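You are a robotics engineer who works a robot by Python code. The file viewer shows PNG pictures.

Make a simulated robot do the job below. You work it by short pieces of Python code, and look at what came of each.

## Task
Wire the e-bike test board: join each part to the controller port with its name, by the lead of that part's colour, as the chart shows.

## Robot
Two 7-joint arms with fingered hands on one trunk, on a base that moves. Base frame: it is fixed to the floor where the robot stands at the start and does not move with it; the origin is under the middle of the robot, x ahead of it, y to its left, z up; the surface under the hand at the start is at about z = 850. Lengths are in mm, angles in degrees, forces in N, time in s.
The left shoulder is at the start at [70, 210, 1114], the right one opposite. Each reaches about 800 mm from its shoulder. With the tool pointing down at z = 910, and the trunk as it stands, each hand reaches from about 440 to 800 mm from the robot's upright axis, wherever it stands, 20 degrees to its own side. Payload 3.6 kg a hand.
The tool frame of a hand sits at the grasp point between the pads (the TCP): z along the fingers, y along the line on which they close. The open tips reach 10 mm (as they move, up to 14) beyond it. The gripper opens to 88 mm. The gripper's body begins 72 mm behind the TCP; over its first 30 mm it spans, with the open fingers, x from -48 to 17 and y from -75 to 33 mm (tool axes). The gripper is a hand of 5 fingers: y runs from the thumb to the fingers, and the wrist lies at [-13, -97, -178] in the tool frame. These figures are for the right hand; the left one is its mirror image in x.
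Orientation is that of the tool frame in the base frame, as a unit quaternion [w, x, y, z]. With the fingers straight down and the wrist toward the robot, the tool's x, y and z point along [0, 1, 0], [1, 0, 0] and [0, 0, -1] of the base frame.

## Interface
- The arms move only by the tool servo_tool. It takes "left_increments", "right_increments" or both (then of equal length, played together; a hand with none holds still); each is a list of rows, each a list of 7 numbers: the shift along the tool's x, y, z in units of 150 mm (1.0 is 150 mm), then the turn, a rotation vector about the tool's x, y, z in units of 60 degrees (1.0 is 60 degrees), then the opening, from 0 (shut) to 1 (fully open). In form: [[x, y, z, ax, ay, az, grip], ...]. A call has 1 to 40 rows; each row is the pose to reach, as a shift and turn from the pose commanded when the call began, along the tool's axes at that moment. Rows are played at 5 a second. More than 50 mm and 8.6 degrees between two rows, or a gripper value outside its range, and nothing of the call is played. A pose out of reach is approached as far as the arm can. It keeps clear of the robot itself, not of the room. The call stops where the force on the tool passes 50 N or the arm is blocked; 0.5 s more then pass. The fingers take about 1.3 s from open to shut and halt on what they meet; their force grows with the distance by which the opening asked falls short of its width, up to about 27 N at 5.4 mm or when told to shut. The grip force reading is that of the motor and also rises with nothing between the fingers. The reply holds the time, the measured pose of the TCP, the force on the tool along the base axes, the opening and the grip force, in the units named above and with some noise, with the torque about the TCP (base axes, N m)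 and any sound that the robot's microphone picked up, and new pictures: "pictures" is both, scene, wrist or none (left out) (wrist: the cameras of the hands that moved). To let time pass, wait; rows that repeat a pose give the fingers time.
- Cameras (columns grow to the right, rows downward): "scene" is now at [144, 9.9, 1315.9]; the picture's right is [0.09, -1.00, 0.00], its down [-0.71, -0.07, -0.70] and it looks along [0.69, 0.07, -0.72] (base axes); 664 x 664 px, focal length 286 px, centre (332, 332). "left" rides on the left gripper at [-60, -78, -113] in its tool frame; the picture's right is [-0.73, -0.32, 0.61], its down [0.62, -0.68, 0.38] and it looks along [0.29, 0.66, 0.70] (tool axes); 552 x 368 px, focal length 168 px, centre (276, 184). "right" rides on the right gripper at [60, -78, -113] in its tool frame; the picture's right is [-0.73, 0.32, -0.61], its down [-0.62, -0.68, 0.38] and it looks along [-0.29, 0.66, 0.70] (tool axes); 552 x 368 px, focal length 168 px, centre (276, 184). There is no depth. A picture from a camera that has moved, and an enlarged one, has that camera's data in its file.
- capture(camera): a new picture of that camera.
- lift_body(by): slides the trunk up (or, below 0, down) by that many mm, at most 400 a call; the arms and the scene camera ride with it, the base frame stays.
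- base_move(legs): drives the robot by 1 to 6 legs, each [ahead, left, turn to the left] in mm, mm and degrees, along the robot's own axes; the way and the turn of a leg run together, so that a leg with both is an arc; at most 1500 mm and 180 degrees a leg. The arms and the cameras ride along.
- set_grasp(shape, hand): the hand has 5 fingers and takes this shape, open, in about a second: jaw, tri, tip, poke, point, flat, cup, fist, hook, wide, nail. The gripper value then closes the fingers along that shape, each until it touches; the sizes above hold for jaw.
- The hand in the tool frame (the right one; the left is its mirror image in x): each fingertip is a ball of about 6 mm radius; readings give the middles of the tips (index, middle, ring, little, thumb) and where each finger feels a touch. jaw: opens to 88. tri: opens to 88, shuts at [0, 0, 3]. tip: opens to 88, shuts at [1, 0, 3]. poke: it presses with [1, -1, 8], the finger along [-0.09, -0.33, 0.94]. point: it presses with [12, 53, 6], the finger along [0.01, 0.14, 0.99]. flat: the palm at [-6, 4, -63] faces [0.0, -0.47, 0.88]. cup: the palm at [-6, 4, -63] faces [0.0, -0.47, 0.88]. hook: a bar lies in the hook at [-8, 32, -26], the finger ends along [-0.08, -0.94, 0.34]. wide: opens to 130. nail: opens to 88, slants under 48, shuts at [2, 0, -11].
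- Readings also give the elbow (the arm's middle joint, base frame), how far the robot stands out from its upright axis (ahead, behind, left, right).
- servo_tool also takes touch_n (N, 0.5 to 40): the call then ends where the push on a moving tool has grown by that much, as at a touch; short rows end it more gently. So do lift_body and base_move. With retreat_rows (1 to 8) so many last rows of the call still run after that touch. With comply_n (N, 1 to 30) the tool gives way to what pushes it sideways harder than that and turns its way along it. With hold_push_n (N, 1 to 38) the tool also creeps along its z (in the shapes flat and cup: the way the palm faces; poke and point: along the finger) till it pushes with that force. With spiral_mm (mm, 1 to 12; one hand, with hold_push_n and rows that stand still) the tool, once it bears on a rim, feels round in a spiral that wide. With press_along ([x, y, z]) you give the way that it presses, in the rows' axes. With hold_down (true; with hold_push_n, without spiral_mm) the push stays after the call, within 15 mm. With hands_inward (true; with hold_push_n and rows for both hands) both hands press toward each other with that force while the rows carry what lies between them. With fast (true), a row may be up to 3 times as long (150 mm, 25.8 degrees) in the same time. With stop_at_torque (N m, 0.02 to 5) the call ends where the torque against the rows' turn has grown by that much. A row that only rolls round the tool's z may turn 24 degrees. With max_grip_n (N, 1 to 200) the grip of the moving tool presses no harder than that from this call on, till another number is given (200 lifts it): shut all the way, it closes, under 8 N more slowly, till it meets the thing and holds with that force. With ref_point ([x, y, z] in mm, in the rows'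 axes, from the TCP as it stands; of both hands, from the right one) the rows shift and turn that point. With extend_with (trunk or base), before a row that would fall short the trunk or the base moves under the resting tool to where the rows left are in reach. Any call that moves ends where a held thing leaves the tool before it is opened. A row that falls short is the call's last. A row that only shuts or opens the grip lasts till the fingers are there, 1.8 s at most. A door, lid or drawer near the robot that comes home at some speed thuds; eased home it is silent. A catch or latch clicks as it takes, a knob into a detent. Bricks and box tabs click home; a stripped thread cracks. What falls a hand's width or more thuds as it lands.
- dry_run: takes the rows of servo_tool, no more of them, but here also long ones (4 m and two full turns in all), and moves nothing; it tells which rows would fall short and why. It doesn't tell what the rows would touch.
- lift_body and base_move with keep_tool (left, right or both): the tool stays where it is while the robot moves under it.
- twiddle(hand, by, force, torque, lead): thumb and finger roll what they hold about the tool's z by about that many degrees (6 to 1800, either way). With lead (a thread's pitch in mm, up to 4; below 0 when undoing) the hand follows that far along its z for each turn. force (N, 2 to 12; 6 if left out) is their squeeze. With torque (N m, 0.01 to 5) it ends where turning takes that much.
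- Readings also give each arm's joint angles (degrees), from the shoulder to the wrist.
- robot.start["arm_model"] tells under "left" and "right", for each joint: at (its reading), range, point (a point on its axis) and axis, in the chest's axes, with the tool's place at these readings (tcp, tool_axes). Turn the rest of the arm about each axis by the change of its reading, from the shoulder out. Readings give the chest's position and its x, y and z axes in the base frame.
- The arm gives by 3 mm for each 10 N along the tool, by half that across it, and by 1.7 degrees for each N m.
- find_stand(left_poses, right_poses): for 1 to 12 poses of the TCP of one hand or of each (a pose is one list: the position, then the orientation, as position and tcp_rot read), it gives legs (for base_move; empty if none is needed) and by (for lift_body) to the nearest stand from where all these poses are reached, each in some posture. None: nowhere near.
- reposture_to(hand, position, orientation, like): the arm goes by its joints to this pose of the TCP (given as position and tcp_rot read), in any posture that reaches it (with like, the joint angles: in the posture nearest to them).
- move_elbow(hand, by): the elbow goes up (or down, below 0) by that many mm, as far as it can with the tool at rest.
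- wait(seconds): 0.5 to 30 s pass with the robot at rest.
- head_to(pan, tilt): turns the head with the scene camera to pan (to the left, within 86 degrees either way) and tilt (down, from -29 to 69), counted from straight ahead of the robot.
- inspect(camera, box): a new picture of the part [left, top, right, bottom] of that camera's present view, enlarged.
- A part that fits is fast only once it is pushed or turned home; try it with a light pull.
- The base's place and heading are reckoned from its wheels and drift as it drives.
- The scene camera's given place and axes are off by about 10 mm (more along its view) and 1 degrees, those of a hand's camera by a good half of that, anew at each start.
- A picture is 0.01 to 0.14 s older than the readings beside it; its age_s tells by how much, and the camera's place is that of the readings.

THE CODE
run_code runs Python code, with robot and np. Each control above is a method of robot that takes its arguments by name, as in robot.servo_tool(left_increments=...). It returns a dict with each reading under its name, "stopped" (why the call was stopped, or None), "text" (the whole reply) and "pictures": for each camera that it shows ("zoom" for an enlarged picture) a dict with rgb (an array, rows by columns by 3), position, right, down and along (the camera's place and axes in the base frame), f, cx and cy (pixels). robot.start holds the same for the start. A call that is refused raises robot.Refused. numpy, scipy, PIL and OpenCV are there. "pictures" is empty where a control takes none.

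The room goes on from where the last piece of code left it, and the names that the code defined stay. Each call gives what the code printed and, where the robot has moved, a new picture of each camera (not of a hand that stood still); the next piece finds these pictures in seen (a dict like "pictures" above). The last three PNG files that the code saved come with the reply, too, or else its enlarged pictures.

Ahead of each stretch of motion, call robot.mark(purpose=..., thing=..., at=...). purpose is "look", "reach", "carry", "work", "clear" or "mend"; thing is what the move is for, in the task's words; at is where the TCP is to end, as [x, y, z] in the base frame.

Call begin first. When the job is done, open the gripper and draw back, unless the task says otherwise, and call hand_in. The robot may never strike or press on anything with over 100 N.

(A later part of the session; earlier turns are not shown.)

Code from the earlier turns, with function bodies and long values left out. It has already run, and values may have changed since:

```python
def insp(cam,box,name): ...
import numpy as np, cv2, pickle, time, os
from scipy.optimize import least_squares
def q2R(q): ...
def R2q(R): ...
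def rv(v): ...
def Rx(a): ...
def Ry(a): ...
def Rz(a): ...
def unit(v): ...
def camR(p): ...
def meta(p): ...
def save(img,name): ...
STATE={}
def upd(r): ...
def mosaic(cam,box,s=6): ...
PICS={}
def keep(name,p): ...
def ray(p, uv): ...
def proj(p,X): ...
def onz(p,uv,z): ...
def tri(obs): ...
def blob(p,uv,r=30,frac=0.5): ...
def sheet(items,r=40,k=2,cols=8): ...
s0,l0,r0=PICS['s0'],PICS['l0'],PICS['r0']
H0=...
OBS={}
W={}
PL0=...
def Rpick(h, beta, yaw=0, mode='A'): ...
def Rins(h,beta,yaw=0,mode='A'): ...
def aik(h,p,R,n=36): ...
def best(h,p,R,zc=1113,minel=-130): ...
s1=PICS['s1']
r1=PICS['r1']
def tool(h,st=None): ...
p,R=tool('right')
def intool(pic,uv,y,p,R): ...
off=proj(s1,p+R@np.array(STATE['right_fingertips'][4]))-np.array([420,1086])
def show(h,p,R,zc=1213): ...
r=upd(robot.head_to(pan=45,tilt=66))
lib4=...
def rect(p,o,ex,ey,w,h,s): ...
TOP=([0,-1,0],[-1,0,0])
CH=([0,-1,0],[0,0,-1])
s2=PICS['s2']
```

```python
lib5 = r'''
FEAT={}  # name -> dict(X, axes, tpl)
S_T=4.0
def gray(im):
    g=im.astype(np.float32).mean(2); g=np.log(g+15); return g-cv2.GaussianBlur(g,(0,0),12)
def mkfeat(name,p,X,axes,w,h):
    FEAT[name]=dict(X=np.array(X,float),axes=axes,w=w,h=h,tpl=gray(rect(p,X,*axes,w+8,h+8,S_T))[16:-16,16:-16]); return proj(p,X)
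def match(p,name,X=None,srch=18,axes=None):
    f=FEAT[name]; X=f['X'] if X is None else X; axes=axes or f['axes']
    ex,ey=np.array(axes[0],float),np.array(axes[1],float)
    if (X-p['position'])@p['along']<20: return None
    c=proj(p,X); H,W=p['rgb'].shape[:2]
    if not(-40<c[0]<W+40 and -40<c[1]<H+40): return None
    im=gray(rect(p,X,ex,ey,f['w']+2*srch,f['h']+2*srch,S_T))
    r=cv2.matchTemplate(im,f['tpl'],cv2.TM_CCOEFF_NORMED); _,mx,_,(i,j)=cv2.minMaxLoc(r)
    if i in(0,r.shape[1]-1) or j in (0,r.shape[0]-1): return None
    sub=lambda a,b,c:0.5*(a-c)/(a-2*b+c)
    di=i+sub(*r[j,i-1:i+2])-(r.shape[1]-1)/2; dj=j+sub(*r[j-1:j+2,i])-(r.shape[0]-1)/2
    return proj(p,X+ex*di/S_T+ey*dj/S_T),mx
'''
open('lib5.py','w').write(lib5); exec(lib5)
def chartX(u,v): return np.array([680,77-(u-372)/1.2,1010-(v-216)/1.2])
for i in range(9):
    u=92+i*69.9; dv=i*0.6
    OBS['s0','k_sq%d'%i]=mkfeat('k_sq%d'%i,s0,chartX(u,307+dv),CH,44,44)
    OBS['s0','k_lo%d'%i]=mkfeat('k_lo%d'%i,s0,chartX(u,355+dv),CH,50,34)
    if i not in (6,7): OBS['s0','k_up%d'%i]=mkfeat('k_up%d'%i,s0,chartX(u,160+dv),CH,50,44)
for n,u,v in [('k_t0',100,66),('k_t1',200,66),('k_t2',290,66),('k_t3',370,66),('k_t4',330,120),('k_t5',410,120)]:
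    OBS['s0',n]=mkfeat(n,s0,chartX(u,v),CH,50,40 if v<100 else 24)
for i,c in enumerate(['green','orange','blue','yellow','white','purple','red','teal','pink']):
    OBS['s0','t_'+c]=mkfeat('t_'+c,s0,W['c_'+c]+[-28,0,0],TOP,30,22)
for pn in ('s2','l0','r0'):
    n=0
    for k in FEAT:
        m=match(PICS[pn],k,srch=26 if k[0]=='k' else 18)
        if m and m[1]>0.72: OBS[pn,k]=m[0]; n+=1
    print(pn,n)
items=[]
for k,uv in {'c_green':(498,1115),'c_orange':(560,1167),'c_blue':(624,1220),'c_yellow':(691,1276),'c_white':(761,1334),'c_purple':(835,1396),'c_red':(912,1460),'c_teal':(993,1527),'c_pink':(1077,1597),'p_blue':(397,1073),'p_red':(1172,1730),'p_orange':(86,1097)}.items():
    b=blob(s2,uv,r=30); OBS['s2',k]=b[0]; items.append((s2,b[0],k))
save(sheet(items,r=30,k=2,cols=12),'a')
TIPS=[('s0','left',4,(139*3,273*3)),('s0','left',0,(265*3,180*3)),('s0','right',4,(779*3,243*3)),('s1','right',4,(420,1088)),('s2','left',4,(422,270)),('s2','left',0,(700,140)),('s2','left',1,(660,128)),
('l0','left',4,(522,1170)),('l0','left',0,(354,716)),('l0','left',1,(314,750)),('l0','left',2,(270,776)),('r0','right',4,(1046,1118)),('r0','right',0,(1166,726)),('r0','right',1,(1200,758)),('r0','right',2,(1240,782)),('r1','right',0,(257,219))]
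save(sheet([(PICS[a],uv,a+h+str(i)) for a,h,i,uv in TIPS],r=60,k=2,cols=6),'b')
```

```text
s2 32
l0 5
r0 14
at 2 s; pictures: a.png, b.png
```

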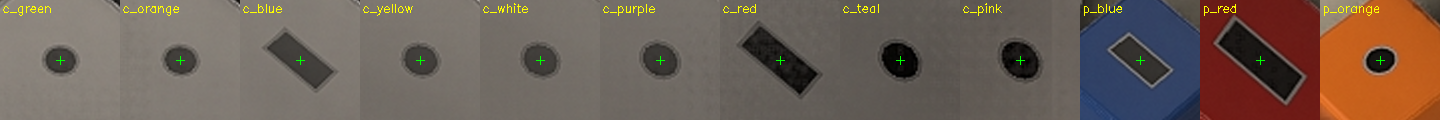

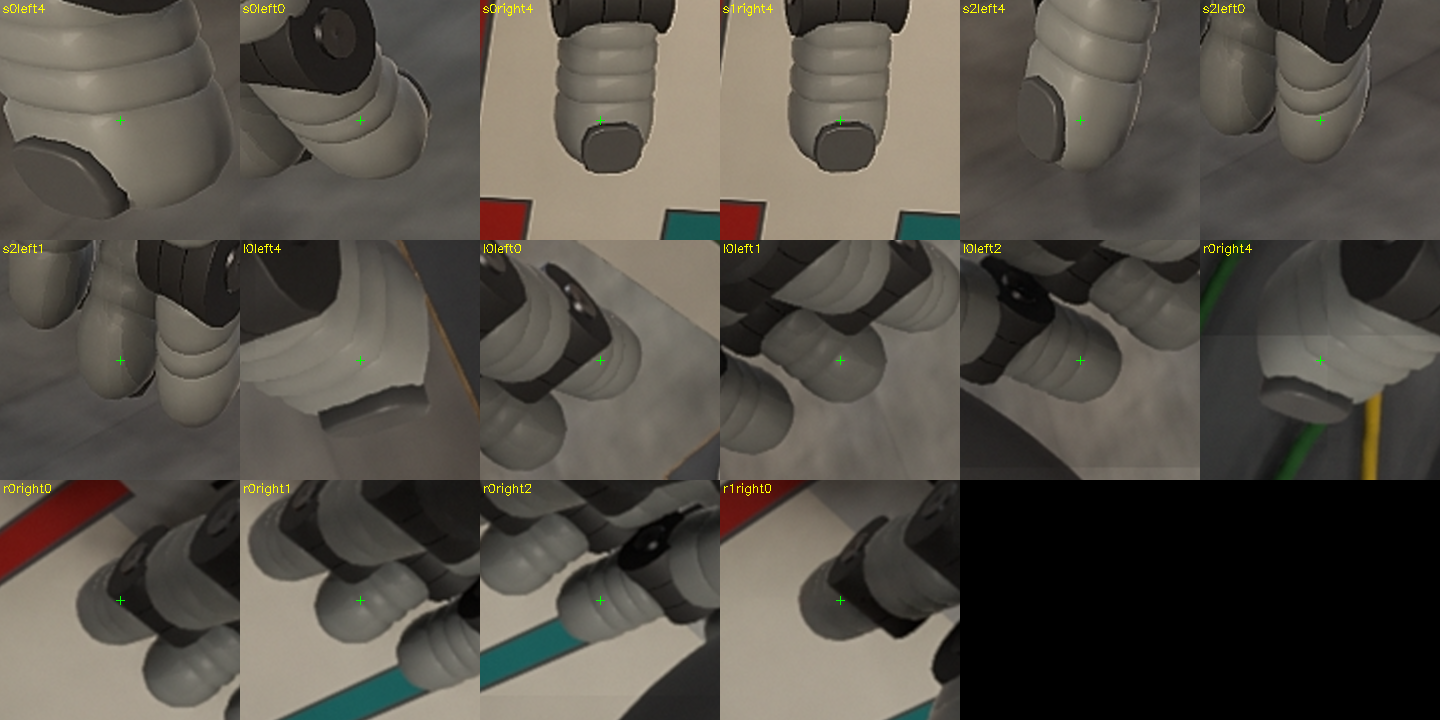

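```python
lib6 = r'''
from scipy.sparse import lil_matrix
CAL={c:np.zeros(6) for c in ('scene','left','right')}   # t (mm, cam axes), r (deg, cam axes)
STN={0:np.zeros(3)}; CUR={'stn':0}   # station: dx,dy,dyaw taking odometry frame to world
PIV=np.array([300.,50,0])
def stnT(s):
    R=Rz(s[2]); return R, PIV-R@PIV+np.array([s[0],s[1],0])
def corr(p,cal=None,stn=None,d=None):
    cal=CAL[p['cam']] if cal is None else cal; stn=STN[p.get('stn',0)] if stn is None else stn
    if d is None: d=p.get('d',np.zeros(6))
    R=camR(p); pos=p['position']+R@cal[:3]; R=R@rv(np.radians(cal[3:]))
    Rs,ts=stnT(stn); pos=Rs@pos+ts+d[:3]; R=rv(np.radians(d[3:]))@Rs@R
    q=dict(p); q.update(position=pos,right=R[:,0],down=R[:,1],along=R[:,2]); return q
def BA(pics=None,verbose=True):
    obs=[(a,k,uv) for (a,k),uv in OBS.items() if pics is None or a in pics]
    tips=[t for t in TIPS if pics is None or t[0] in pics]
    pn=sorted({o[0] for o in obs}|{t[0] for t in tips}); fn=sorted({o[1] for o in obs}); sn=sorted({PICS[a].get('stn',0) for a in pn}-{0})
    cams=['scene','left','right']
    x0=np.concatenate([CAL[c] for c in cams]+[STN[s] for s in sn]+[PICS[a].get('d',np.zeros(6)) for a in pn]+[W[k] for k in fn])
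    i1=18;i2=i1+3*len(sn);i3=i2+6*len(pn); fi={k:i for i,k in enumerate(fn)}
    by={a:([fi[k] for b,k,uv in obs if b==a],np.array([uv for b,k,uv in obs if b==a])) for a in pn}
    base={a:(camR(PICS[a]),np.array(PICS[a]['position'])) for a in pn}
    tp={}
    for a,h,i,uv in tips:
        st=PICS[a]['state']; p,R=tool(h,st); tp.setdefault(a,[]).append((p+R@np.array(st[h+'_fingertips'][i]),uv))
    G=lambda f:[fi[k] for k in fn if f(k)]
    gc,gt,gk,gn,gs=G(lambda k:k[:2]=='c_'),G(lambda k:k[:2] in('t_','c_')),G(lambda k:k[:2]=='k_'),G(lambda k:k[:2]=='p_' and k not in('p_blue','p_red')),G(lambda k:k[:2]=='p_')
    def res(x,detail=False):
        X=x[i3:].reshape(-1,3); out=[]; det={}
        for j,a in enumerate(pn):
            p=PICS[a]; ci=cams.index(p['cam']); cal=x[6*ci:6*ci+6]; s=p.get('stn',0); st=np.zeros(3) if s==0 else x[i1+3*sn.index(s):i1+3*sn.index(s)+3]
            d=x[i2+6*j:i2+6*j+6]; R0,pos0=base[a]; pos0=pos0+R0@cal[:3]; R0=R0@rv(np.radians(cal[3:])); Rs,ts=stnT(st)
            pos=Rs@pos0+ts+d[:3]; R=rv(np.radians(d[3:]))@Rs@R0
            def er(Y,uv,pos,R):
                c=(Y-pos)@R; e=c[:,:2]/c[:,2:]-(np.array(uv)+0.5-[p['cx'],p['cy']])/p['f']; return e*c[:,2:]**2/np.linalg.norm(c,axis=1)[:,None]
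            idx,uv=by[a]
            if len(idx): e=er(X[idx],uv,pos,R); out.append(e.ravel()/0.15); det[a]=e
            if a in tp: e=er(np.array([t[0] for t in tp[a]]),[t[1] for t in tp[a]],pos0,R0); out.append(e.ravel()/0.6); det[a+'tips']=e
            out.append(d/np.array([.4,.4,.4,.1,.1,.1]))
        out.append(x[:18]/np.array([10,10,15,1,1,1]+[6,6,9,.7,.7,.7]*2))
        out.append(x[i1:i2]/np.tile([10,10,1.],len(sn)))
        out.append((X[gt,2]-X[gt,2].mean())/0.1); out.append((X[gs,2]-X[gs,2].mean())/0.15)
        def line(g,sig):
            A=np.c_[np.ones(len(g)),X[g,1]]; return (X[g,0]-A@np.linalg.lstsq(A,X[g,0],rcond=None)[0])/sig
        out+= [line(gc,0.1),line(gn,0.15),line(gk,0.2)]
        out.append((X-np.array([W[k] for k in fn])).ravel()/200)
        return det if detail else np.concatenate(out)
    sol=least_squares(res,x0,loss='soft_l1',f_scale=2,max_nfev=25,x_scale='jac'); x=sol.x
    sd=np.sqrt(np.diag(np.linalg.inv(sol.jac.T@sol.jac)))
    for i,c in enumerate(cams): CAL[c]=x[6*i:6*i+6].copy()
    for i,s in enumerate(sn): STN[s]=x[i1+3*i:i1+3*i+3].copy()
    for j,a in enumerate(pn): PICS[a]['d']=x[i2+6*j:i2+6*j+6].copy()
    for k in fn: W[k]=x[i3+3*fi[k]:i3+3*fi[k]+3].copy()
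    if verbose:
        for i,c in enumerate(cams): print(c,CAL[c],'+-',sd[6*i:6*i+6])
        det=res(x,True); print({a:(len(e),round(float(np.sqrt((e**2).mean())),2)) for a,e in det.items()})
        print({a:PICS[a]['d'].round(2).tolist() for a in pn[-8:]}); print(STN)
        for k in ('c_green','c_pink','p_orange','p_purple','p_blue','p_red','k_sq0','k_sq8'):
            if k in fi: print(k,W[k],'+-',sd[i3+3*fi[k]:i3+3*fi[k]+3])
'''
open('lib6.py','w').write(lib6); exec(lib6)
for k in FEAT: W[k]=FEAT[k]['X'].copy()
TIPS[2]=('s0','right',4,(779*3+2,243*3)); TIPS[3]=('s1','right',4,(420,1087)); TIPS[0]=('s0','left',4,(139*3,273*3-2)); TIPS[1]=('s0','left',0,(265*3+6,180*3+2)); TIPS[5]=('s2','left',0,(700,138));TIPS[6]=('s2','left',1,(659,127))
TIPS[7]=('l0','left',4,(522,1165)); TIPS[11]=('r0','right',4,(1048,1112))
t=time.time(); BA(); print(time.time()-t)
```

```text
scene [-0.55 -2.04 -8.59  0.13 -0.12 -0.03] +- [1.73 1.71 2.26 0.19 0.19 0.17]
left [-2.88 -9.12 15.   -1.56  0.06  0.24] +- [0.65 0.96 1.87 0.29 0.19 0.18]
right [-8.45 -3.14  1.26  0.75  0.29  0.46] +- [0.59 0.7  2.19 0.2  0.17 0.19]
{'l0': (10, 0.58), 'l0tips': (4, 1.1), 'r0': (14, 0.08), 'r0tips': (4, 1.34), 'r1tips': (1, 0.66), 's0': (58, 0.11), 's0tips': (3, 6.25), 's1tips': (1, 5.62), 's2': (44, 3.96), 's2tips': (3, 8.52)}
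{'l0': [0.34, -4.89, -1.55, -0.16, 0.04, -0.12], 'r0': [-0.12, 0.61, -2.7, 0.16, 0.07, 0.06], 'r1': [-0.0, 0.0, 0.0, 0.0, -0.0, -0.0], 's0': [-0.38, 0.16, -0.73, -0.13, -0.04, -0.12], 's1': [-0.0, -0.0, 0.0, -0.0, -0.0, -0.0], 's2': [5.33, -2.11, 0.67, -0.11, -0.06, 0.2]}
{0: array([0., 0., 0.])}
c_green [316.67 218.25 897.2 ] +- [1.68 1.73 2.97]
c_pink [315.01 -61.13 897.18] +- [1.53 1.53 2.97]
p_orange [203.53 354.97 886.4 ] +- [2.19 2.86 3.08]
p_purple [ 200.55 -196.21  886.44] +- [1.94 2.73 3.08]
p_blue [306.79 268.4  886.46] +- [1.78 2.06 3.07]
p_red [ 304.61 -111.04  886.44] +- [1.6  1.9  3.08]
k_sq0 [679.79 312.07 939.71] +- [2.8  2.08 3.13]
k_sq8 [ 680.04 -157.02  935.95] +- [2.56 1.92 3.05]
10.5294828414917
at 2 s; pictures: none, as the robot has not moved
```

```python
lib6=lib6.replace("def BA(pics=None,verbose=True):","def BA(pics=None,verbose=True,loss='linear'):\n    global DET").replace("loss='soft_l1'","loss=loss").replace("det=res(x,True);","det=res(x,True); DET=(det,obs);")
open('lib6.py','w').write(lib6); exec(lib6)
for p_ in PICS.values(): p_.pop('d',None)
BA()
for a in ('s2','l0'):
    print(a,[(k,e.round(1).tolist()) for (b,k,uv),e in zip([o for o in DET[1] if o[0]==a],DET[0][a])])
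print({k:v.round(1).tolist() for k,v in DET[0].items() if 'tips' in k})
```

```text
scene [  4.91 -16.63 -14.31  -0.42  -0.91  -1.21] +- [0.69 0.76 0.52 0.11 0.09 0.07]
left [-1.45 -9.48 -3.03 -0.68  0.36  0.38] +- [0.56 0.63 0.7  0.16 0.16 0.13]
right [ -8.45  -7.05 -45.61   0.31  -1.27  -0.49] +- [0.45 0.55 0.81 0.14 0.11 0.14]
{'l0': (10, 0.37), 'l0tips': (4, 3.12), 'r0': (14, 1.6), 'r0tips': (4, 6.88), 'r1tips': (1, 2.08), 's0': (58, 1.14), 's0tips': (3, 2.7), 's1tips': (1, 3.15), 's2': (44, 1.7), 's2tips': (3, 2.35)}
{'l0': [-1.13, -3.72, -0.37, -0.5, 0.14, -0.36], 'r0': [-6.92, 0.2, 0.1, 0.01, 0.96, -0.33], 'r1': [0.0, -0.0, 0.0, 0.0, 0.0, -0.0], 's0': [4.02, 7.28, -1.53, 0.51, -0.23, 0.43], 's1': [-0.0, -0.0, -0.0, 0.0, -0.0, -0.0], 's2': [4.04, -3.76, 1.78, 0.09, -0.85, 0.4]}
{0: array([0., 0., 0.])}
c_green [304.82 210.62 946.24] +- [0.59 0.62 1.11]
c_pink [310.55 -44.53 946.35] +- [0.6  0.61 1.11]
p_orange [197.74 334.29 933.7 ] +- [0.6  1.03 1.22]
p_purple [ 210.83 -173.07  933.54] +- [0.71 1.06 1.22]
p_blue [295.83 257.7  933.43] +- [0.63 0.72 1.2 ]
p_red [303.88 -91.21 933.49] +- [0.67 0.76 1.22]
k_sq0 [612.77 294.73 998.96] +- [1.25 0.74 1.21]
k_sq8 [ 609.29 -111.2  1006.53] +- [1.1  0.83 1.14]
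s2 [('k_sq0', [0.0, -0.5]), ('k_lo0', [-0.3, -0.7]), ('k_up0', [0.3, -0.6]), ('k_sq1', [0.2, -0.4]), ('k_lo1', [-0.0, -0.4]), ('k_up1', [0.5, -0.5]), ('k_sq2', [0.4, -0.3]), ('k_lo2', [0.2, -0.2]), ('k_up2', [0.6, -0.4]), ('k_sq3', [0.5, -0.2]), ('k_lo3', [0.4, -0.2]), ('k_up3', [1.4, -0.5]), ('k_sq4', [0.6, -0.2]), ('k_lo4', [0.6, 0.1]), ('k_up4', [1.6, -0.6]), ('k_sq5', [1.1, -0.2]), ('k_lo5', [0.8, 0.1]), ('k_sq6', [1.1, -0.2]), ('k_lo6', [0.7, -0.0]), ('k_lo7', [0.8, 0.0]), ('k_t2', [0.9, -0.4]), ('k_t4', [1.3, -0.5]), ('k_t5', [-14.5, 4.7]), ('t_green', [-0.4, -0.1]), ('t_orange', [-0.2, -0.1]), ('t_blue', [-0.1, 0.0]), ('t_yellow', [0.0, 0.1]), ('t_white', [0.1, 0.2]), ('t_purple', [0.2, 0.2]), ('t_red', [0.3, 0.3]), ('t_teal', [0.4, 0.3]), ('t_pink', [0.5, 0.4]), ('c_green', [-0.4, -0.5]), ('c_orange', [-0.3, -0.2]), ('c_blue', [-0.1, 0.0]), ('c_yellow', [0.1, 0.3]), ('c_white', [0.1, 0.1]), ('c_purple', [0.2, 0.2]), ('c_red', [0.3, 0.2]), ('c_teal', [0.4, 0.3]), ('c_pink', [0.4, 0.4]), ('p_blue', [-0.6, -0.4]), ('p_red', [0.3, 0.4]), ('p_orange', [-1.3, -0.0])]
l0 [('c_green', [0.7, 0.4]), ('c_orange', [0.2, -0.1]), ('c_blue', [-0.3, -0.4]), ('c_yellow', [-0.8, -0.6]), ('p_blue', [0.1, 0.5]), ('k_sq5', [0.0, 0.3]), ('k_sq6', [0.1, 0.2]), ('k_sq7', [0.1, -0.2]), ('k_lo8', [-0.1, -0.1]), ('k_t4', [0.4, -0.4])]
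{'l0tips': [[-5.2, -5.1], [-2.1, 3.0], [-0.9, 1.9], [0.0, 2.7]], 'r0tips': [[5.3, -18.2], [1.7, 3.2], [-0.7, 0.8], [-2.0, 1.0]], 'r1tips': [[1.6, 2.4]], 's0tips': [[-3.0, 2.7], [-2.4, 1.2], [1.3, 4.3]], 's1tips': [[1.1, 4.3]], 's2tips': [[0.2, -1.3], [3.0, -1.8], [3.5, -2.6]]}
at 2 s; pictures: none, as the robot has not moved
```

```python
del OBS['s2','k_t5']
lib6=lib6.replace("return e*c[:,2:]**2/np.linalg.norm(c,axis=1)[:,None]","key=(a,len(Y),float(np.sum(uv))); WT.setdefault(key,c[:,2:]**2/np.linalg.norm(c,axis=1)[:,None]); return e*WT[key]").replace("    def res(x,detail=False):","    WT={}\n    def res(x,detail=False):")
open('lib6.py','w').write(lib6); exec(lib6)
for p_ in PICS.values(): p_.pop('d',None)
for c in CAL: CAL[c][:]=0
for k in FEAT: W[k]=FEAT[k]['X'].copy()
for k in H0: W[k]=onz(s0,OBS['s0',k],900 if k[0]=='c' else 886)
BA()
def refeat():
    c=corr(s0)
    for k,f in list(FEAT.items()):
        o,d=ray(c,OBS['s0',k]); X=o+d*((W[k]-o)@d); mkfeat(k,c,X,f['axes'],f['w'],f['h'])
def addpic(pn,srch=6,th=0.8):
    c=corr(PICS[pn]); n=0
    for k in FEAT:
        OBS.pop((pn,k),None)
        m=match(c,k,X=W[k],srch=srch)
        if m and m[1]>th: OBS[pn,k]=m[0]; n+=1
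    return n
refeat()
for pn in ('s2','l0','r0'): print(pn,addpic(pn))
BA()
print({k:v.round(1).tolist() for k,v in DET[0].items() if 'tips' in k})
```

```text
scene [ -2.45  -7.42 -19.6    0.11  -0.1   -0.31] +- [0.69 0.77 0.55 0.11 0.08 0.08]
left [-3.53 -4.07 11.59  0.05  0.12  0.55] +- [0.49 0.55 0.7  0.15 0.15 0.12]
right [-8.55 -4.05 -9.36  0.67  0.1   0.44] +- [0.43 0.5  0.94 0.14 0.11 0.13]
{'l0': (10, 0.04), 'l0tips': (4, 0.5), 'r0': (14, 0.03), 'r0tips': (4, 0.62), 'r1tips': (1, 0.32), 's0': (58, 0.02), 's0tips': (3, 0.57), 's1tips': (1, 0.56), 's2': (43, 0.02), 's2tips': (3, 0.66)}
{'l0': [-0.03, 0.47, 0.18, 0.08, -0.01, 0.05], 'r0': [-0.13, -0.06, 0.31, -0.03, -0.05, 0.0], 'r1': [0.0, -0.0, 0.0, 0.0, 0.0, -0.0], 's0': [0.35, -0.17, -0.29, 0.02, 0.19, -0.1], 's1': [-0.0, -0.0, -0.0, 0.0, 0.0, -0.0], 's2': [-0.19, -0.25, -0.2, -0.16, 0.06, -0.05]}
{0: array([0., 0., 0.])}
c_green [316.75 226.17 894.91] +- [0.65 0.65 1.2 ]
c_pink [315.77 -62.29 894.9 ] +- [0.63 0.69 1.21]
p_orange [199.83 367.71 883.17] +- [0.66 1.09 1.3 ]
p_purple [ 198.28 -202.54  883.17] +- [0.78 1.19 1.31]
p_blue [306.82 278.21 883.17] +- [0.68 0.75 1.29]
p_red [ 305.49 -114.17  883.17] +- [0.71 0.87 1.3 ]
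k_sq0 [673.03 314.27 949.99] +- [1.37 0.73 1.36]
k_sq8 [ 671.96 -153.22  948.79] +- [1.33 1.04 1.35]
s2 30
l0 29
r0 19
scene [ -2.43  -7.62 -19.83   0.08  -0.09  -0.31] +- [0.65 0.68 0.5  0.09 0.08 0.07]
left [-3.62 -4.21 11.62  0.01  0.14  0.59] +- [0.44 0.45 0.69 0.12 0.12 0.12]
right [-8.51 -4.23 -9.21  0.61  0.08  0.41] +- [0.4  0.46 0.87 0.13 0.11 0.12]
{'l0': (34, 0.03), 'l0tips': (4, 0.47), 'r0': (19, 0.01), 'r0tips': (4, 0.63), 'r1tips': (1, 0.36), 's0': (58, 0.02), 's0tips': (3, 0.65), 's1tips': (1, 0.62), 's2': (42, 0.02), 's2tips': (3, 0.71)}
{'l0': [0.02, 0.46, 0.21, 0.08, -0.02, 0.04], 'r0': [-0.18, -0.01, 0.26, -0.02, -0.03, 0.01], 'r1': [-0.0, 0.0, 0.0, -0.0, 0.0, -0.0], 's0': [0.46, -0.17, -0.29, 0.01, 0.21, -0.1], 's1': [-0.0, 0.0, 0.0, -0.0, -0.0, -0.0], 's2': [-0.31, -0.27, -0.19, -0.15, 0.09, -0.06]}
{0: array([0., 0., 0.])}
c_green [316.62 226.33 894.38] +- [0.55 0.59 1.12]
c_pink [315.73 -62.54 894.36] +- [0.56 0.66 1.12]
p_orange [199.54 368.08 882.68] +- [0.58 0.98 1.21]
p_purple [ 198.07 -203.06  882.68] +- [0.7  1.11 1.21]
p_blue [306.66 278.43 882.68] +- [0.58 0.67 1.19]
p_red [ 305.41 -114.49  882.67] +- [0.62 0.82 1.21]
k_sq0 [672.83 314.3  949.63] +- [1.25 0.64 1.24]
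k_sq8 [ 671.9  -153.35  948.48] +- [1.1  0.91 1.15]
{'l0tips': [[0.0, 0.0], [0.1, -0.5], [0.5, -0.7], [0.5, 0.7]], 'r0tips': [[0.1, -1.2], [-0.2, 0.4], [-0.8, -0.5], [0.1, 0.8]], 'r1tips': [[0.4, 0.3]], 's0tips': [[0.4, 1.3], [-0.2, 0.4], [-0.7, -0.2]], 's1tips': [[-0.9, -0.2]], 's2tips': [[0.0, -0.9], [0.3, -0.3], [1.0, -1.0]]}
at 2 s; pictures: none, as the robot has not moved
```

```python
cs0,cs2,cl0=corr(s0),corr(s2),corr(l0)
for n,a,b,c in [('white tip',(290*3,483*3),(580,1091),(367,864)),('orange2 tip',(712*3,535*3),(1462,616),(1015,1402)),('mat corner',(388*3,302*3),(388,774),(669,604)),('chart bl',(427*3,291*3),(429,716),(761,612)),('axle',(204*3,564*3),(747,1366),(226,913)),('ctrl c',(362*3,636*3),(1131,1298),(378,1165)),('ctrl c2',(404*3,543*3),(939,1074),(497,1066)),('motor txt',(203*3,607*3),(805,1425),(197,982))]:
    print(n,tri([(cs0,a),(cl0,b),(cs2,c)]))
def grid(im,s,step=10,o=None):
    im=im.copy(); H,Wd=im.shape[:2]
    for k in range(-60,61):
        x=int(round(Wd//2+k*step*s)); y=int(round(H//2+k*step*s))
        for kk in range(-60,61):
            yy=int(round(H//2+kk*step*s))
            if 0<=x<Wd and 0<=yy<H: cv2.circle(im,(x,yy),1,(0,255,255) if k or kk else (255,0,255),-1)
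    return im
save(np.vstack([grid(rect(c,[410,20,859],*TOP,200,70,7),7) for c in (cs0,cs2,cl0)]),'a')
im=rect(cs0,[370,80,884],*TOP,760,620,2); save(grid(im,2,50),'b')
```

```text
white tip (array([401.66, 400.28, 855.76]), [0.23904935040337513, 0.07099812665273918, 0.2375488837779764])
orange2 tip (array([388.11,  -9.26, 855.09]), [0.26720370567891183, 0.23588457807061167, 0.49938783905064227])
mat corner (array([678.82, 426.98, 851.15]), [0.6528150846671341, 0.3293614011283528, 0.4402936429838744])
chart bl (array([668.55, 359.53, 883.81]), [1.3237514530801542, 0.8516629818752541, 0.6802175930780722])
axle (array([286.57, 360.4 , 935.42]), [0.21792766540842795, 0.1878214929453259, 0.1803803669625947])
ctrl c (array([262.74, 245.55, 893.14]), [0.6104382496200716, 0.10828303553733361, 0.5842234663565362])
ctrl c2 (array([335.88, 245.22, 892.81]), [0.11887668071314415, 0.02779797049624865, 0.09313643646711853])
motor txt (array([264.58, 360.09, 911.43]), [0.3471502039550074, 0.04053176400338031, 0.32233266695496887])
at 2 s; pictures: a.png, b.png
```

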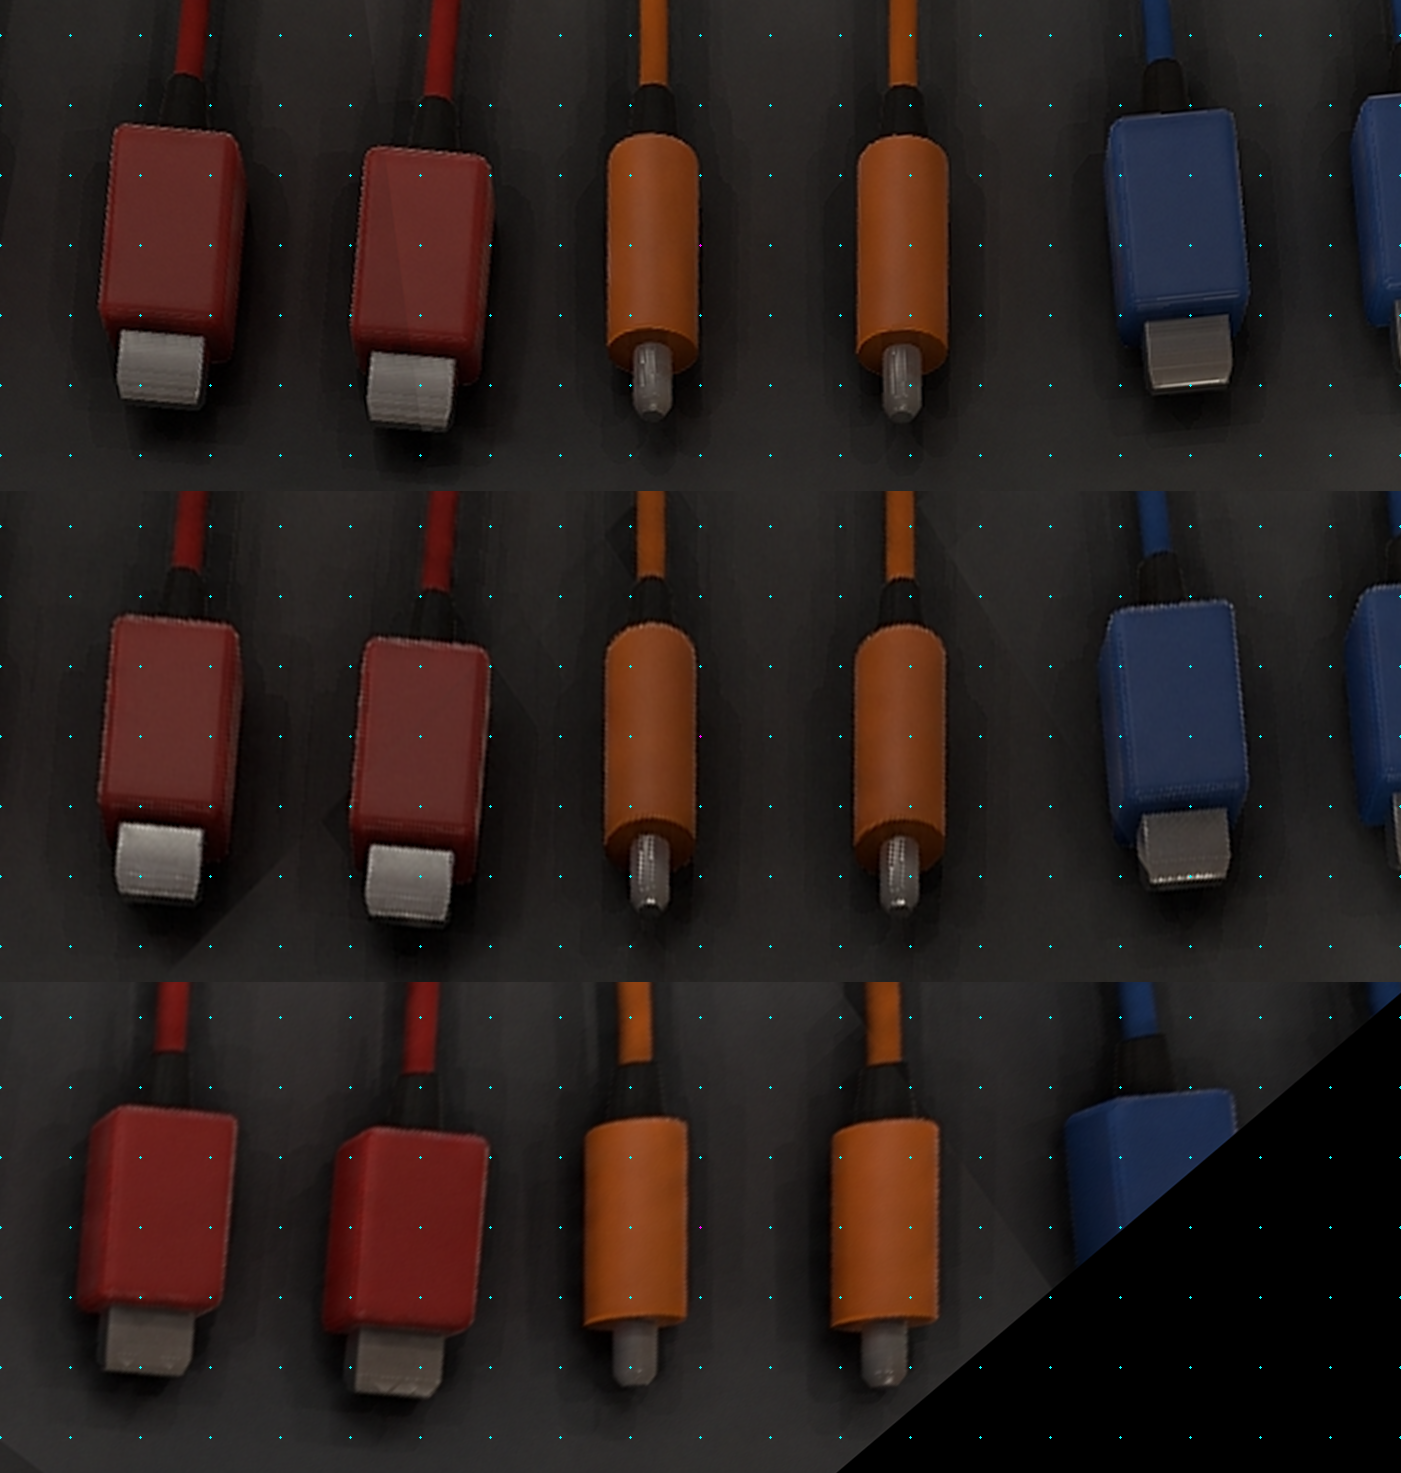

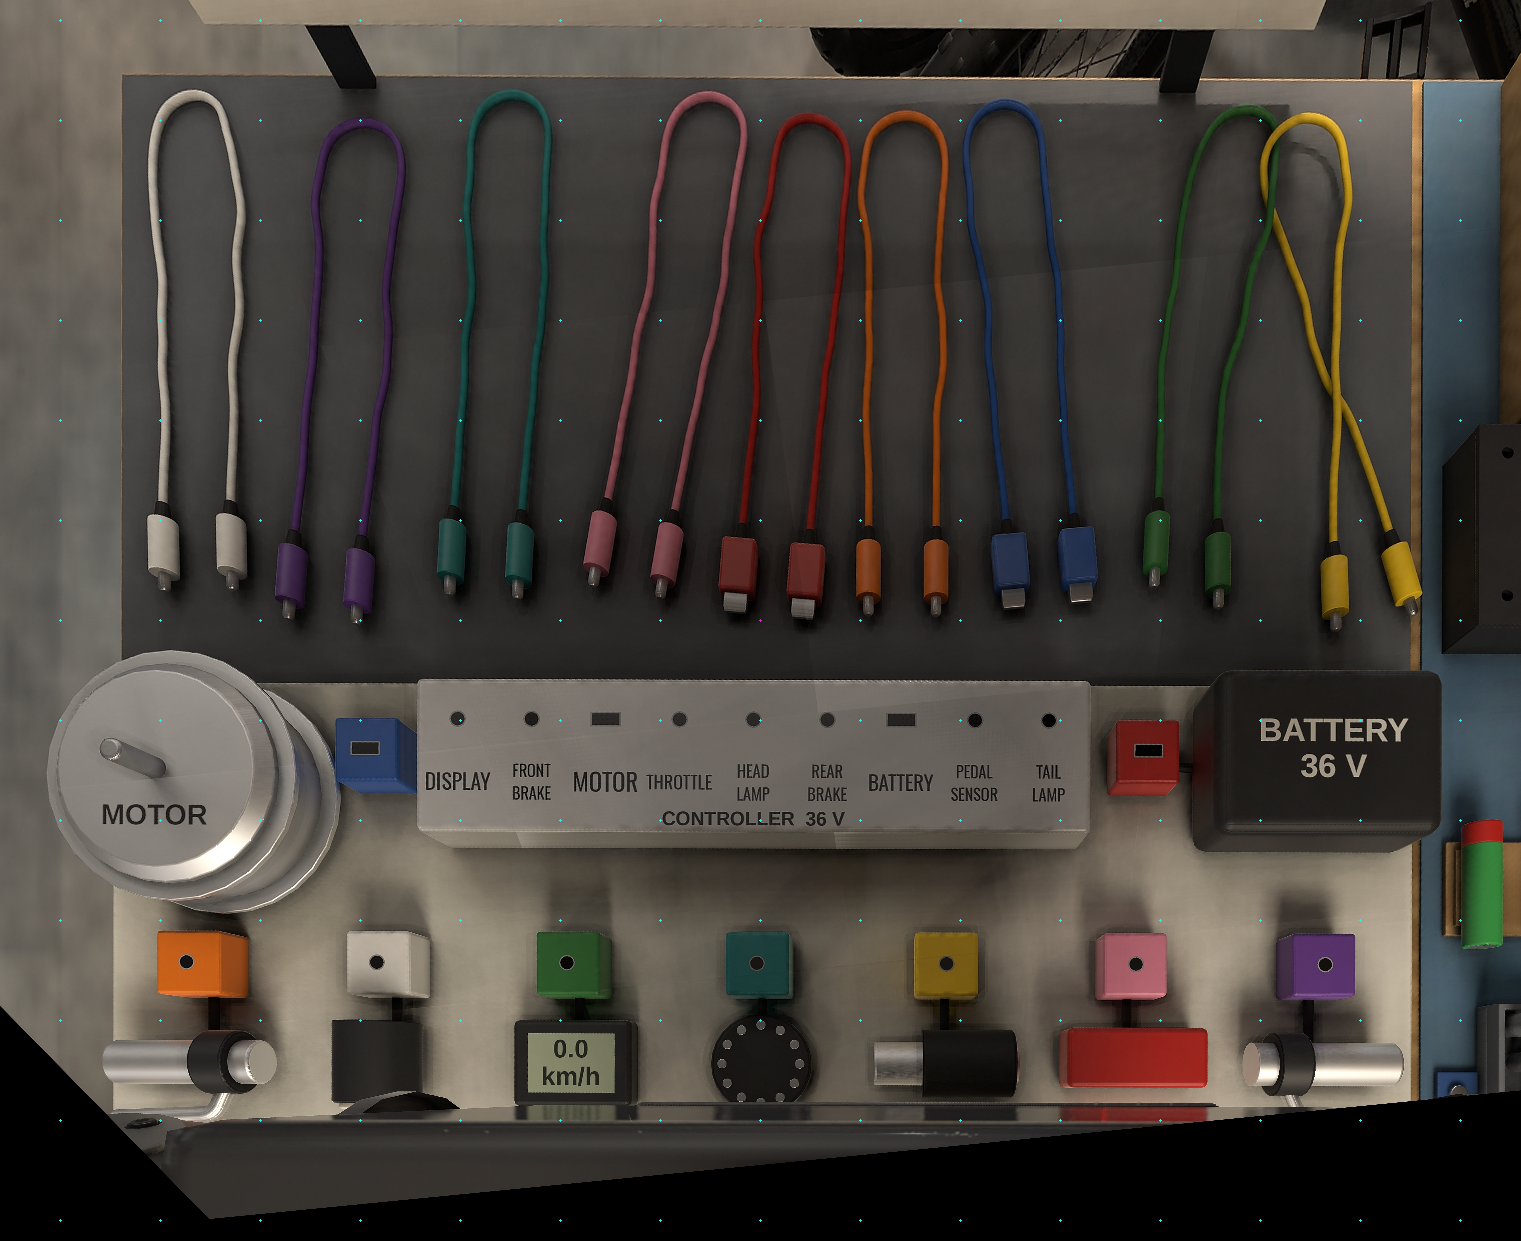

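```python
def pose(p,R): return [float(x) for x in p]+R2q(R)
for y in (400,240,-120,-250):
    r=robot.find_stand(right_poses=[pose([420,y,860],Rpick('right',35))]); print(y,r['text'])
r=robot.find_stand(right_poses=[pose([420,-50,860],Rpick('right',35)),pose([316,154,915],Rins('right',35,0))]); print(r['text'])
r=robot.find_stand(right_poses=[pose([900,-50,900],Rpick('right',35))]); print(r['text'])
```

```text
400 legs: [[-75.0, 75.0, 0.0], [0.0, 0.0, 60.0]]
by: 0.0
240 legs: [[75.0, 75.0, 0.0]]
by: 0.0
-120 legs: []
by: 0.0
-250 legs: [[0.0, -75.0, 0.0]]
by: 0.0
legs: []
by: 0.0
legs: [[900.0, -225.0, 0.0]]
by: 200.0
at 2 s; pictures: scene
```

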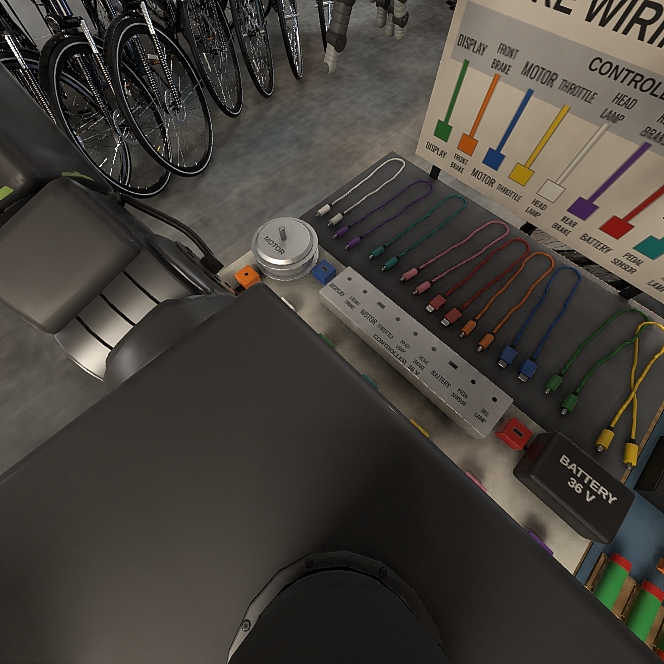

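```python
def probe(bx,by,psi=0):
    out={}
    for h in ('left','right'):
        ps=[]
        for q in ([90,0,0,25,0,0,0],[0,85,0,25,0,0,0],[-50,40,0,25,0,0,0]):
            p,R,_=ARM[h].fk(np.array(q,float)); ps.append(pose(Rz(psi)@p+[bx,by,1113],Rz(psi)@R))
        out[h+'_poses']=ps
    return robot.find_stand(**out)['text'].replace('\n',' ')
for b in [(0,0),(0,150),(0,300),(-75,300),(0,-150),(0,-300),(-75,-300),(75,0),(150,0),(300,0),(75,300),(0,450)]:
    t=time.time(); print(b,probe(*b),round(time.time()-t,1))
```

```text
(0, 0) legs: None by: None 0.4
(0, 150) legs: None by: None 0.4
(0, 300) legs: None by: None 0.4
(-75, 300) legs: None by: None 0.4
(0, -150) legs: None by: None 0.4
(0, -300) legs: None by: None 0.5
(-75, -300) legs: None by: None 0.3
(75, 0) legs: None by: None 0.3
(150, 0) legs: None by: None 0.3
(300, 0) legs: None by: None 0.4
(75, 300) legs: None by: None 0.4
(0, 450) legs: None by: None 0.4
at 2 s; pictures: scene
```

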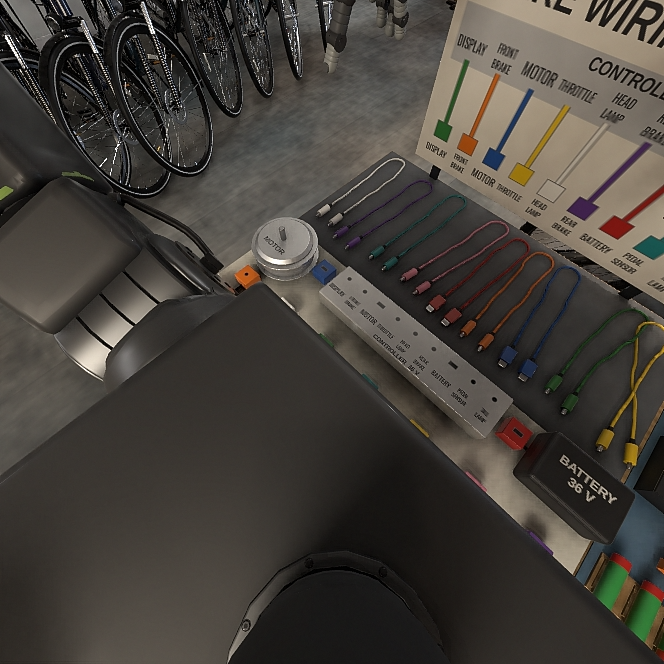

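```python
def probe(bx,by,psi=0,qs=([100,40,0,40,0,0,0],)):
    out={}
    for h in ('left','right'):
        ps=[]
        for q in qs:
            p,R,_=ARM[h].fk(np.array(q,float)); ps.append(pose(Rz(psi)@p+[bx,by,1113],Rz(psi)@R))
        out[h+'_poses']=ps
    return robot.find_stand(**out)['text'].replace('\n',' ')
for b in [(0,0),(0,150),(0,300),(0,450),(0,600),(0,-150),(0,-300),(0,-450),(75,0),(150,0),(300,0),(75,300)]:
    print(b,probe(*b,qs=([70,80,-60,30,0,0,0],[90,0,-30,50,0,0,0])))
```

```text
(0, 0) legs: [[75.0, 0.0, 0.0]] by: 0.0
(0, 150) legs: None by: None
(0, 300) legs: None by: None
(0, 450) legs: None by: None
(0, 600) legs: [[375.0, 600.0, 0.0]] by: 0.0
(0, -150) legs: [[75.0, -150.0, 0.0]] by: 0.0
(0, -300) legs: [[75.0, -300.0, 0.0]] by: 0.0
(0, -450) legs: None by: None
(75, 0) legs: None by: None
(150, 0) legs: None by: None
(300, 0) legs: None by: None
(75, 300) legs: None by: None
at 2 s; pictures: scene
```

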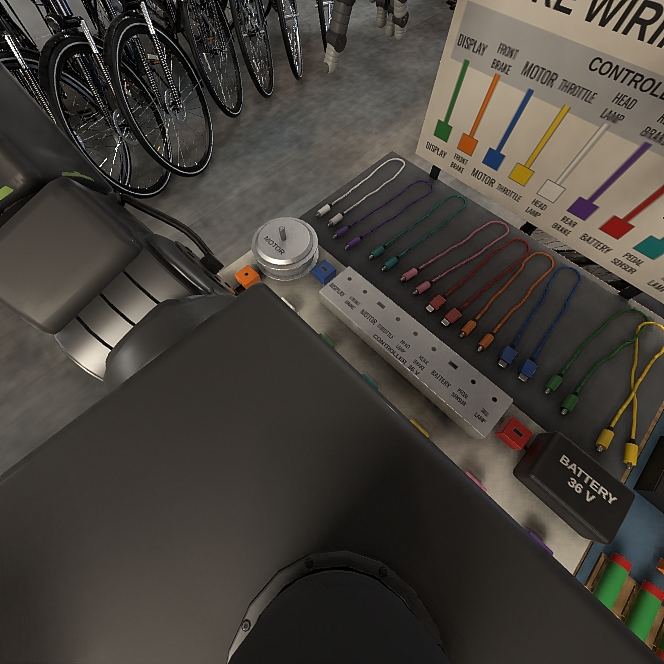

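```python
QS=([70,80,-60,30,0,0,0],[90,0,-30,50,0,0,0])
for bx in (-375,-300,-225,-150,-75,0):
    print(bx,[ (by,probe(bx,by,qs=QS).replace('legs: ','').replace('.0','').replace(' by:','')) for by in (-375,-300,75,150,225,300,375)])
```

```text
-375 [(-375, '[[-150, -375, 0]] 0'), (-300, '[[-150, -300, 0]] 0'), (75, '[[-75, 75, 0]] 0'), (150, '[[-150, 150, 0]] 0'), (225, '[[-150, 225, 0]] 0'), (300, '[[-225, 300, 0]] 0'), (375, '[[-225, 375, 0]] 0')]
-300 [(-375, '[[-75, -375, 0]] 0'), (-300, '[[-75, -300, 0]] 0'), (75, '[[-75, 75, 0]] 0'), (150, '[[-150, 150, 0]] 0'), (225, '[[-150, 225, 0]] 0'), (300, '[[-225, 300, 0]] 0'), (375, '[[-225, 375, 0]] 0')]
-225 [(-375, '[[0, -375, 0]] 0'), (-300, '[[0, -300, 0]] 0'), (75, '[[0, 75, 0]] 0'), (150, '[[-150, 150, 0]] 0'), (225, '[[-150, 225, 0]] 0'), (300, 'None None'), (375, 'None None')]
-150 [(-375, '[[75, -375, 0]] 0'), (-300, '[[75, -300, 0]] 0'), (75, '[[75, 75, 0]] 0'), (150, 'None None'), (225, 'None None'), (300, 'None None'), (375, 'None None')]
-75 [(-375, '[[75, -375, 0]] 0'), (-300, '[[75, -300, 0]] 0'), (75, '[[75, 75, 0]] 0'), (150, 'None None'), (225, 'None None'), (300, 'None None'), (375, 'None None')]
0 [(-375, '[[75, -375, 0]] 0'), (-300, '[[75, -300, 0]] 0'), (75, '[[75, 75, 0]] 0'), (150, 'None None'), (225, 'None None'), (300, 'None None'), (375, 'None None')]
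at 2 s; pictures: scene
```

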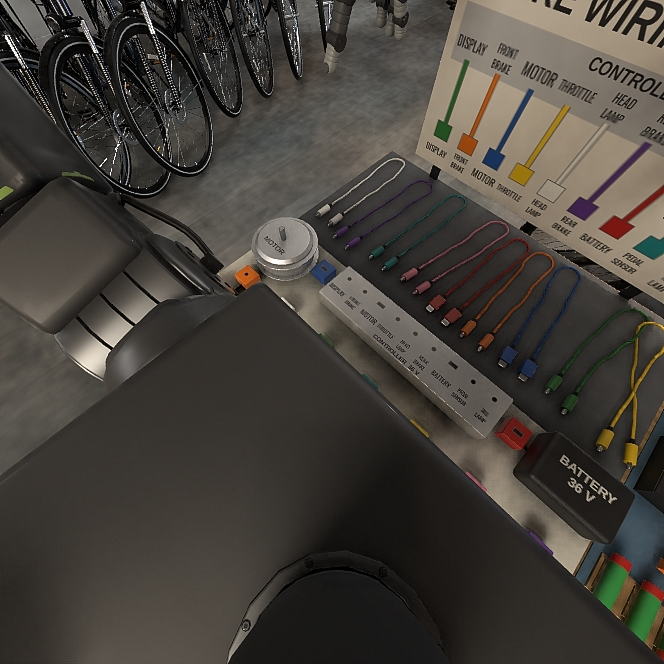

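```python
lib7 = r'''
HUE={'green':(120,35,0.35),'orange':(24,9,0.65),'blue':(220,15,0.4),'yellow':(47,9,0.65),'purple':(278,22,0.3),'red':(1,9,0.5),'teal':(174,18,0.45),'pink':(349,12,0.3)}
def cmask(im,c):
    hsv=cv2.cvtColor(cv2.GaussianBlur(im,(0,0),0.8).astype(np.float32)/255,cv2.COLOR_RGB2HSV); h,s,v=hsv[...,0],hsv[...,1],hsv[...,2]
    if c=='white': return (s<0.3)&(v>0.3)
    h0,dh,s0_=HUE[c]; m=(np.abs((h-h0+180)%360-180)<dh)&(s>s0_)&(v>0.08)
    if c=='pink': m&=s<0.62
    return m
FLAT=('red','blue')
def body_pts(c):
    # plug frame: origin at body centre, +z along pin, y = wide direction
    if c in FLAT:
        b=np.array([[x*(5.5-dx),y*(9-dy),z*(14-dz)] for x in(-1,1) for y in(-1,1) for z in(-1,1) for dx,dy,dz in((0,1,1),(1,0,1),(1,1,0))],float)
        pn=np.array([[x*(2.25-e),y*(6-e),z] for x in(-1,1) for y in(-1,1) for z,e in((14,0),(21.3,0),(23.2,0.8))],float)
    else:
        t=np.linspace(0,2*np.pi,32,endpoint=False); ring=lambda r,z:np.c_[r*np.cos(t),r*np.sin(t),np.full(32,z)]
        b=np.vstack([ring(6.5,-14),ring(6.5,14)]); pn=np.vstack([ring(2.75,14),ring(2.75,21.5),ring(1.5,23.6)])
    return b,pn
def Rlie(yaw): return Rz(yaw)@np.array([[0,0,-1],[0,1,0],[1,0,0.]])
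def hull(p,P): return cv2.convexHull(proj(p,P).astype(np.float32))[:,0].astype(float)
def sdist(poly,pts):
    a=poly; b=np.roll(poly,-1,0); e=b-a; n=np.c_[e[:,1],-e[:,0]]/(np.linalg.norm(e,axis=1)[:,None]+1e-9)
    if ((poly.mean(0)-a)*n).sum(1).mean()>0: n=-n
    return ((pts[:,None]-a[None])*n[None]).sum(2).max(1)
def outline(p,c,X,rad=24):
    u=proj(p,X); k=p['f']/((X-p['position'])@p['along']); r=int(rad*k*1.4); H,Wd=p['rgb'].shape[:2]
    u0,v0=max(0,int(u[0])-r),max(0,int(u[1])-r); im=p['rgb'][v0:int(u[1])+r,u0:int(u[0])+r]
    m=cmask(im,c).astype(np.uint8); ks=int((6.5 if c=='white' else 2)*k)|1
    m=cv2.morphologyEx(m,cv2.MORPH_OPEN,cv2.getStructuringElement(cv2.MORPH_ELLIPSE,(ks,ks)))
    m2=cv2.morphologyEx(m,cv2.MORPH_OPEN,cv2.getStructuringElement(cv2.MORPH_ELLIPSE,(int(6*k)|1,)*2))
    n,lab,st,ce=cv2.connectedComponentsWithStats(m); ys,xs=np.nonzero(m2)
    if not len(xs): return None,k
    j=np.argmin(np.hypot(xs+u0-u[0],ys+v0-u[1])); mm=(lab==lab[ys[j],xs[j]]).astype(np.uint8)
    cs,_=cv2.findContours(mm,cv2.RETR_EXTERNAL,cv2.CHAIN_APPROX_NONE); return cs[0][::2,0]+np.array([u0,v0],float),k
def fit_lying(views,c,X,yaw,freez=False):
    b,pn=body_pts(c); X=np.array(X,float); O=[(p,)+outline(p,c,X) for p in views]; O=[o for o in O if o[1] is not None]
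    def res(x):
        P=b@Rlie(x[3]).T+x[:3]
        return np.concatenate([sdist(hull(p,P),pts)/k for p,pts,k in O]+[[(x[2]-X[2])*(0.3 if freez else 30)]])
    x=np.r_[X,yaw]; x=least_squares(res,x,loss='soft_l1',f_scale=1).x; s=least_squares(res,x,loss='cauchy',f_scale=0.4)
    return s.x[:3],s.x[3],float(np.median(np.abs(s.fun)))
def overlay(p,c,X,R,rad=30,size=240,extra=(),gain=1.4):
    b,pn=body_pts(c); u=proj(p,X); k=size/2/(rad*p['f']/np.linalg.norm(X-p['position'])/ (unit(X-p['position'])@p['along']))
    M=np.array([[k,0,size/2-k*u[0]],[0,k,size/2-k*u[1]]]); t=cv2.warpAffine(p['rgb'],M,(size,size),flags=cv2.INTER_CUBIC); t=np.clip(t*gain,0,255).astype(np.uint8)
    for P in (b,pn):
        h=hull(p,P@R.T+X)*k+M[:,2]; cv2.polylines(t,[np.round(h*16).astype(np.int32)],True,(0,255,0),1,cv2.LINE_AA,4)
    for Y in extra:
        q=proj(p,Y)*k+M[:,2]; cv2.drawMarker(t,tuple(np.round(q).astype(int)),(255,0,255),cv2.MARKER_CROSS,9,1)
    return t
'''
open('lib7.py','w').write(lib7); exec(lib7)
PL={}; tiles=[]
for c,l in PL0.items():
    for i,u in enumerate(l):
        X=onz(cs0,np.array(u)*3+1,857); vs=[v for v in (cs0,cs2,cl0) if 40<proj(v,X)[0]<v['rgb'].shape[1]-60]
        X,yaw,e=fit_lying(vs,c,X,0,True); PL[c,i]=(X,yaw); print(c,i,X,round(yaw,1),round(e,2),len(vs)); tiles.append(overlay(cs0,c,X,Rlie(yaw),size=150))
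save(np.vstack([np.hstack(tiles[:9]),np.hstack(tiles[9:])]),'a')
```

```text
white 0 [424.66 400.87 857.34] 0.0 0.59 3
white 1 [421.99 364.66 857.77] 0.0 0.74 3
purple 0 [409.89 333.09 856.01] 0.0 0.73 3
purple 1 [405.31 296.5  857.39] 0.0 0.66 3
teal 0 [423.89 249.14 847.96] 0.0 2.46 3
teal 1 [421.05 212.9  856.97] 0.0 0.99 3
pink 0 [426.63 168.58 856.39] -0.0 1.19 3
pink 1 [419.5  134.11 856.04] 0.0 1.21 3
red 0 [411.12  95.64 856.76] 0.0 0.88 3
red 1 [410.24  59.62 856.35] 0.0 1.03 3
orange 0 [410.98  25.36 856.28] 0.0 1.79 3
orange 1 [412.77  -9.29 853.83] 0.0 0.47 3
blue 0 [415.1  -48.26 856.41] 0.0 1.27 2
blue 1 [417.29 -84.36 857.  ] 0.0 1.17 2
green 0 [ 426.65 -125.75  856.99] -0.0 0.78 2
green 1 [ 414.9  -158.15  856.68] 0.0 0.51 2
yellow 0 [ 402.95 -220.86  855.45] 0.0 0.37 2
yellow 1 [ 409.13 -255.8   855.09] 0.0 1.51 2
at 2 s; pictures: a.png
```

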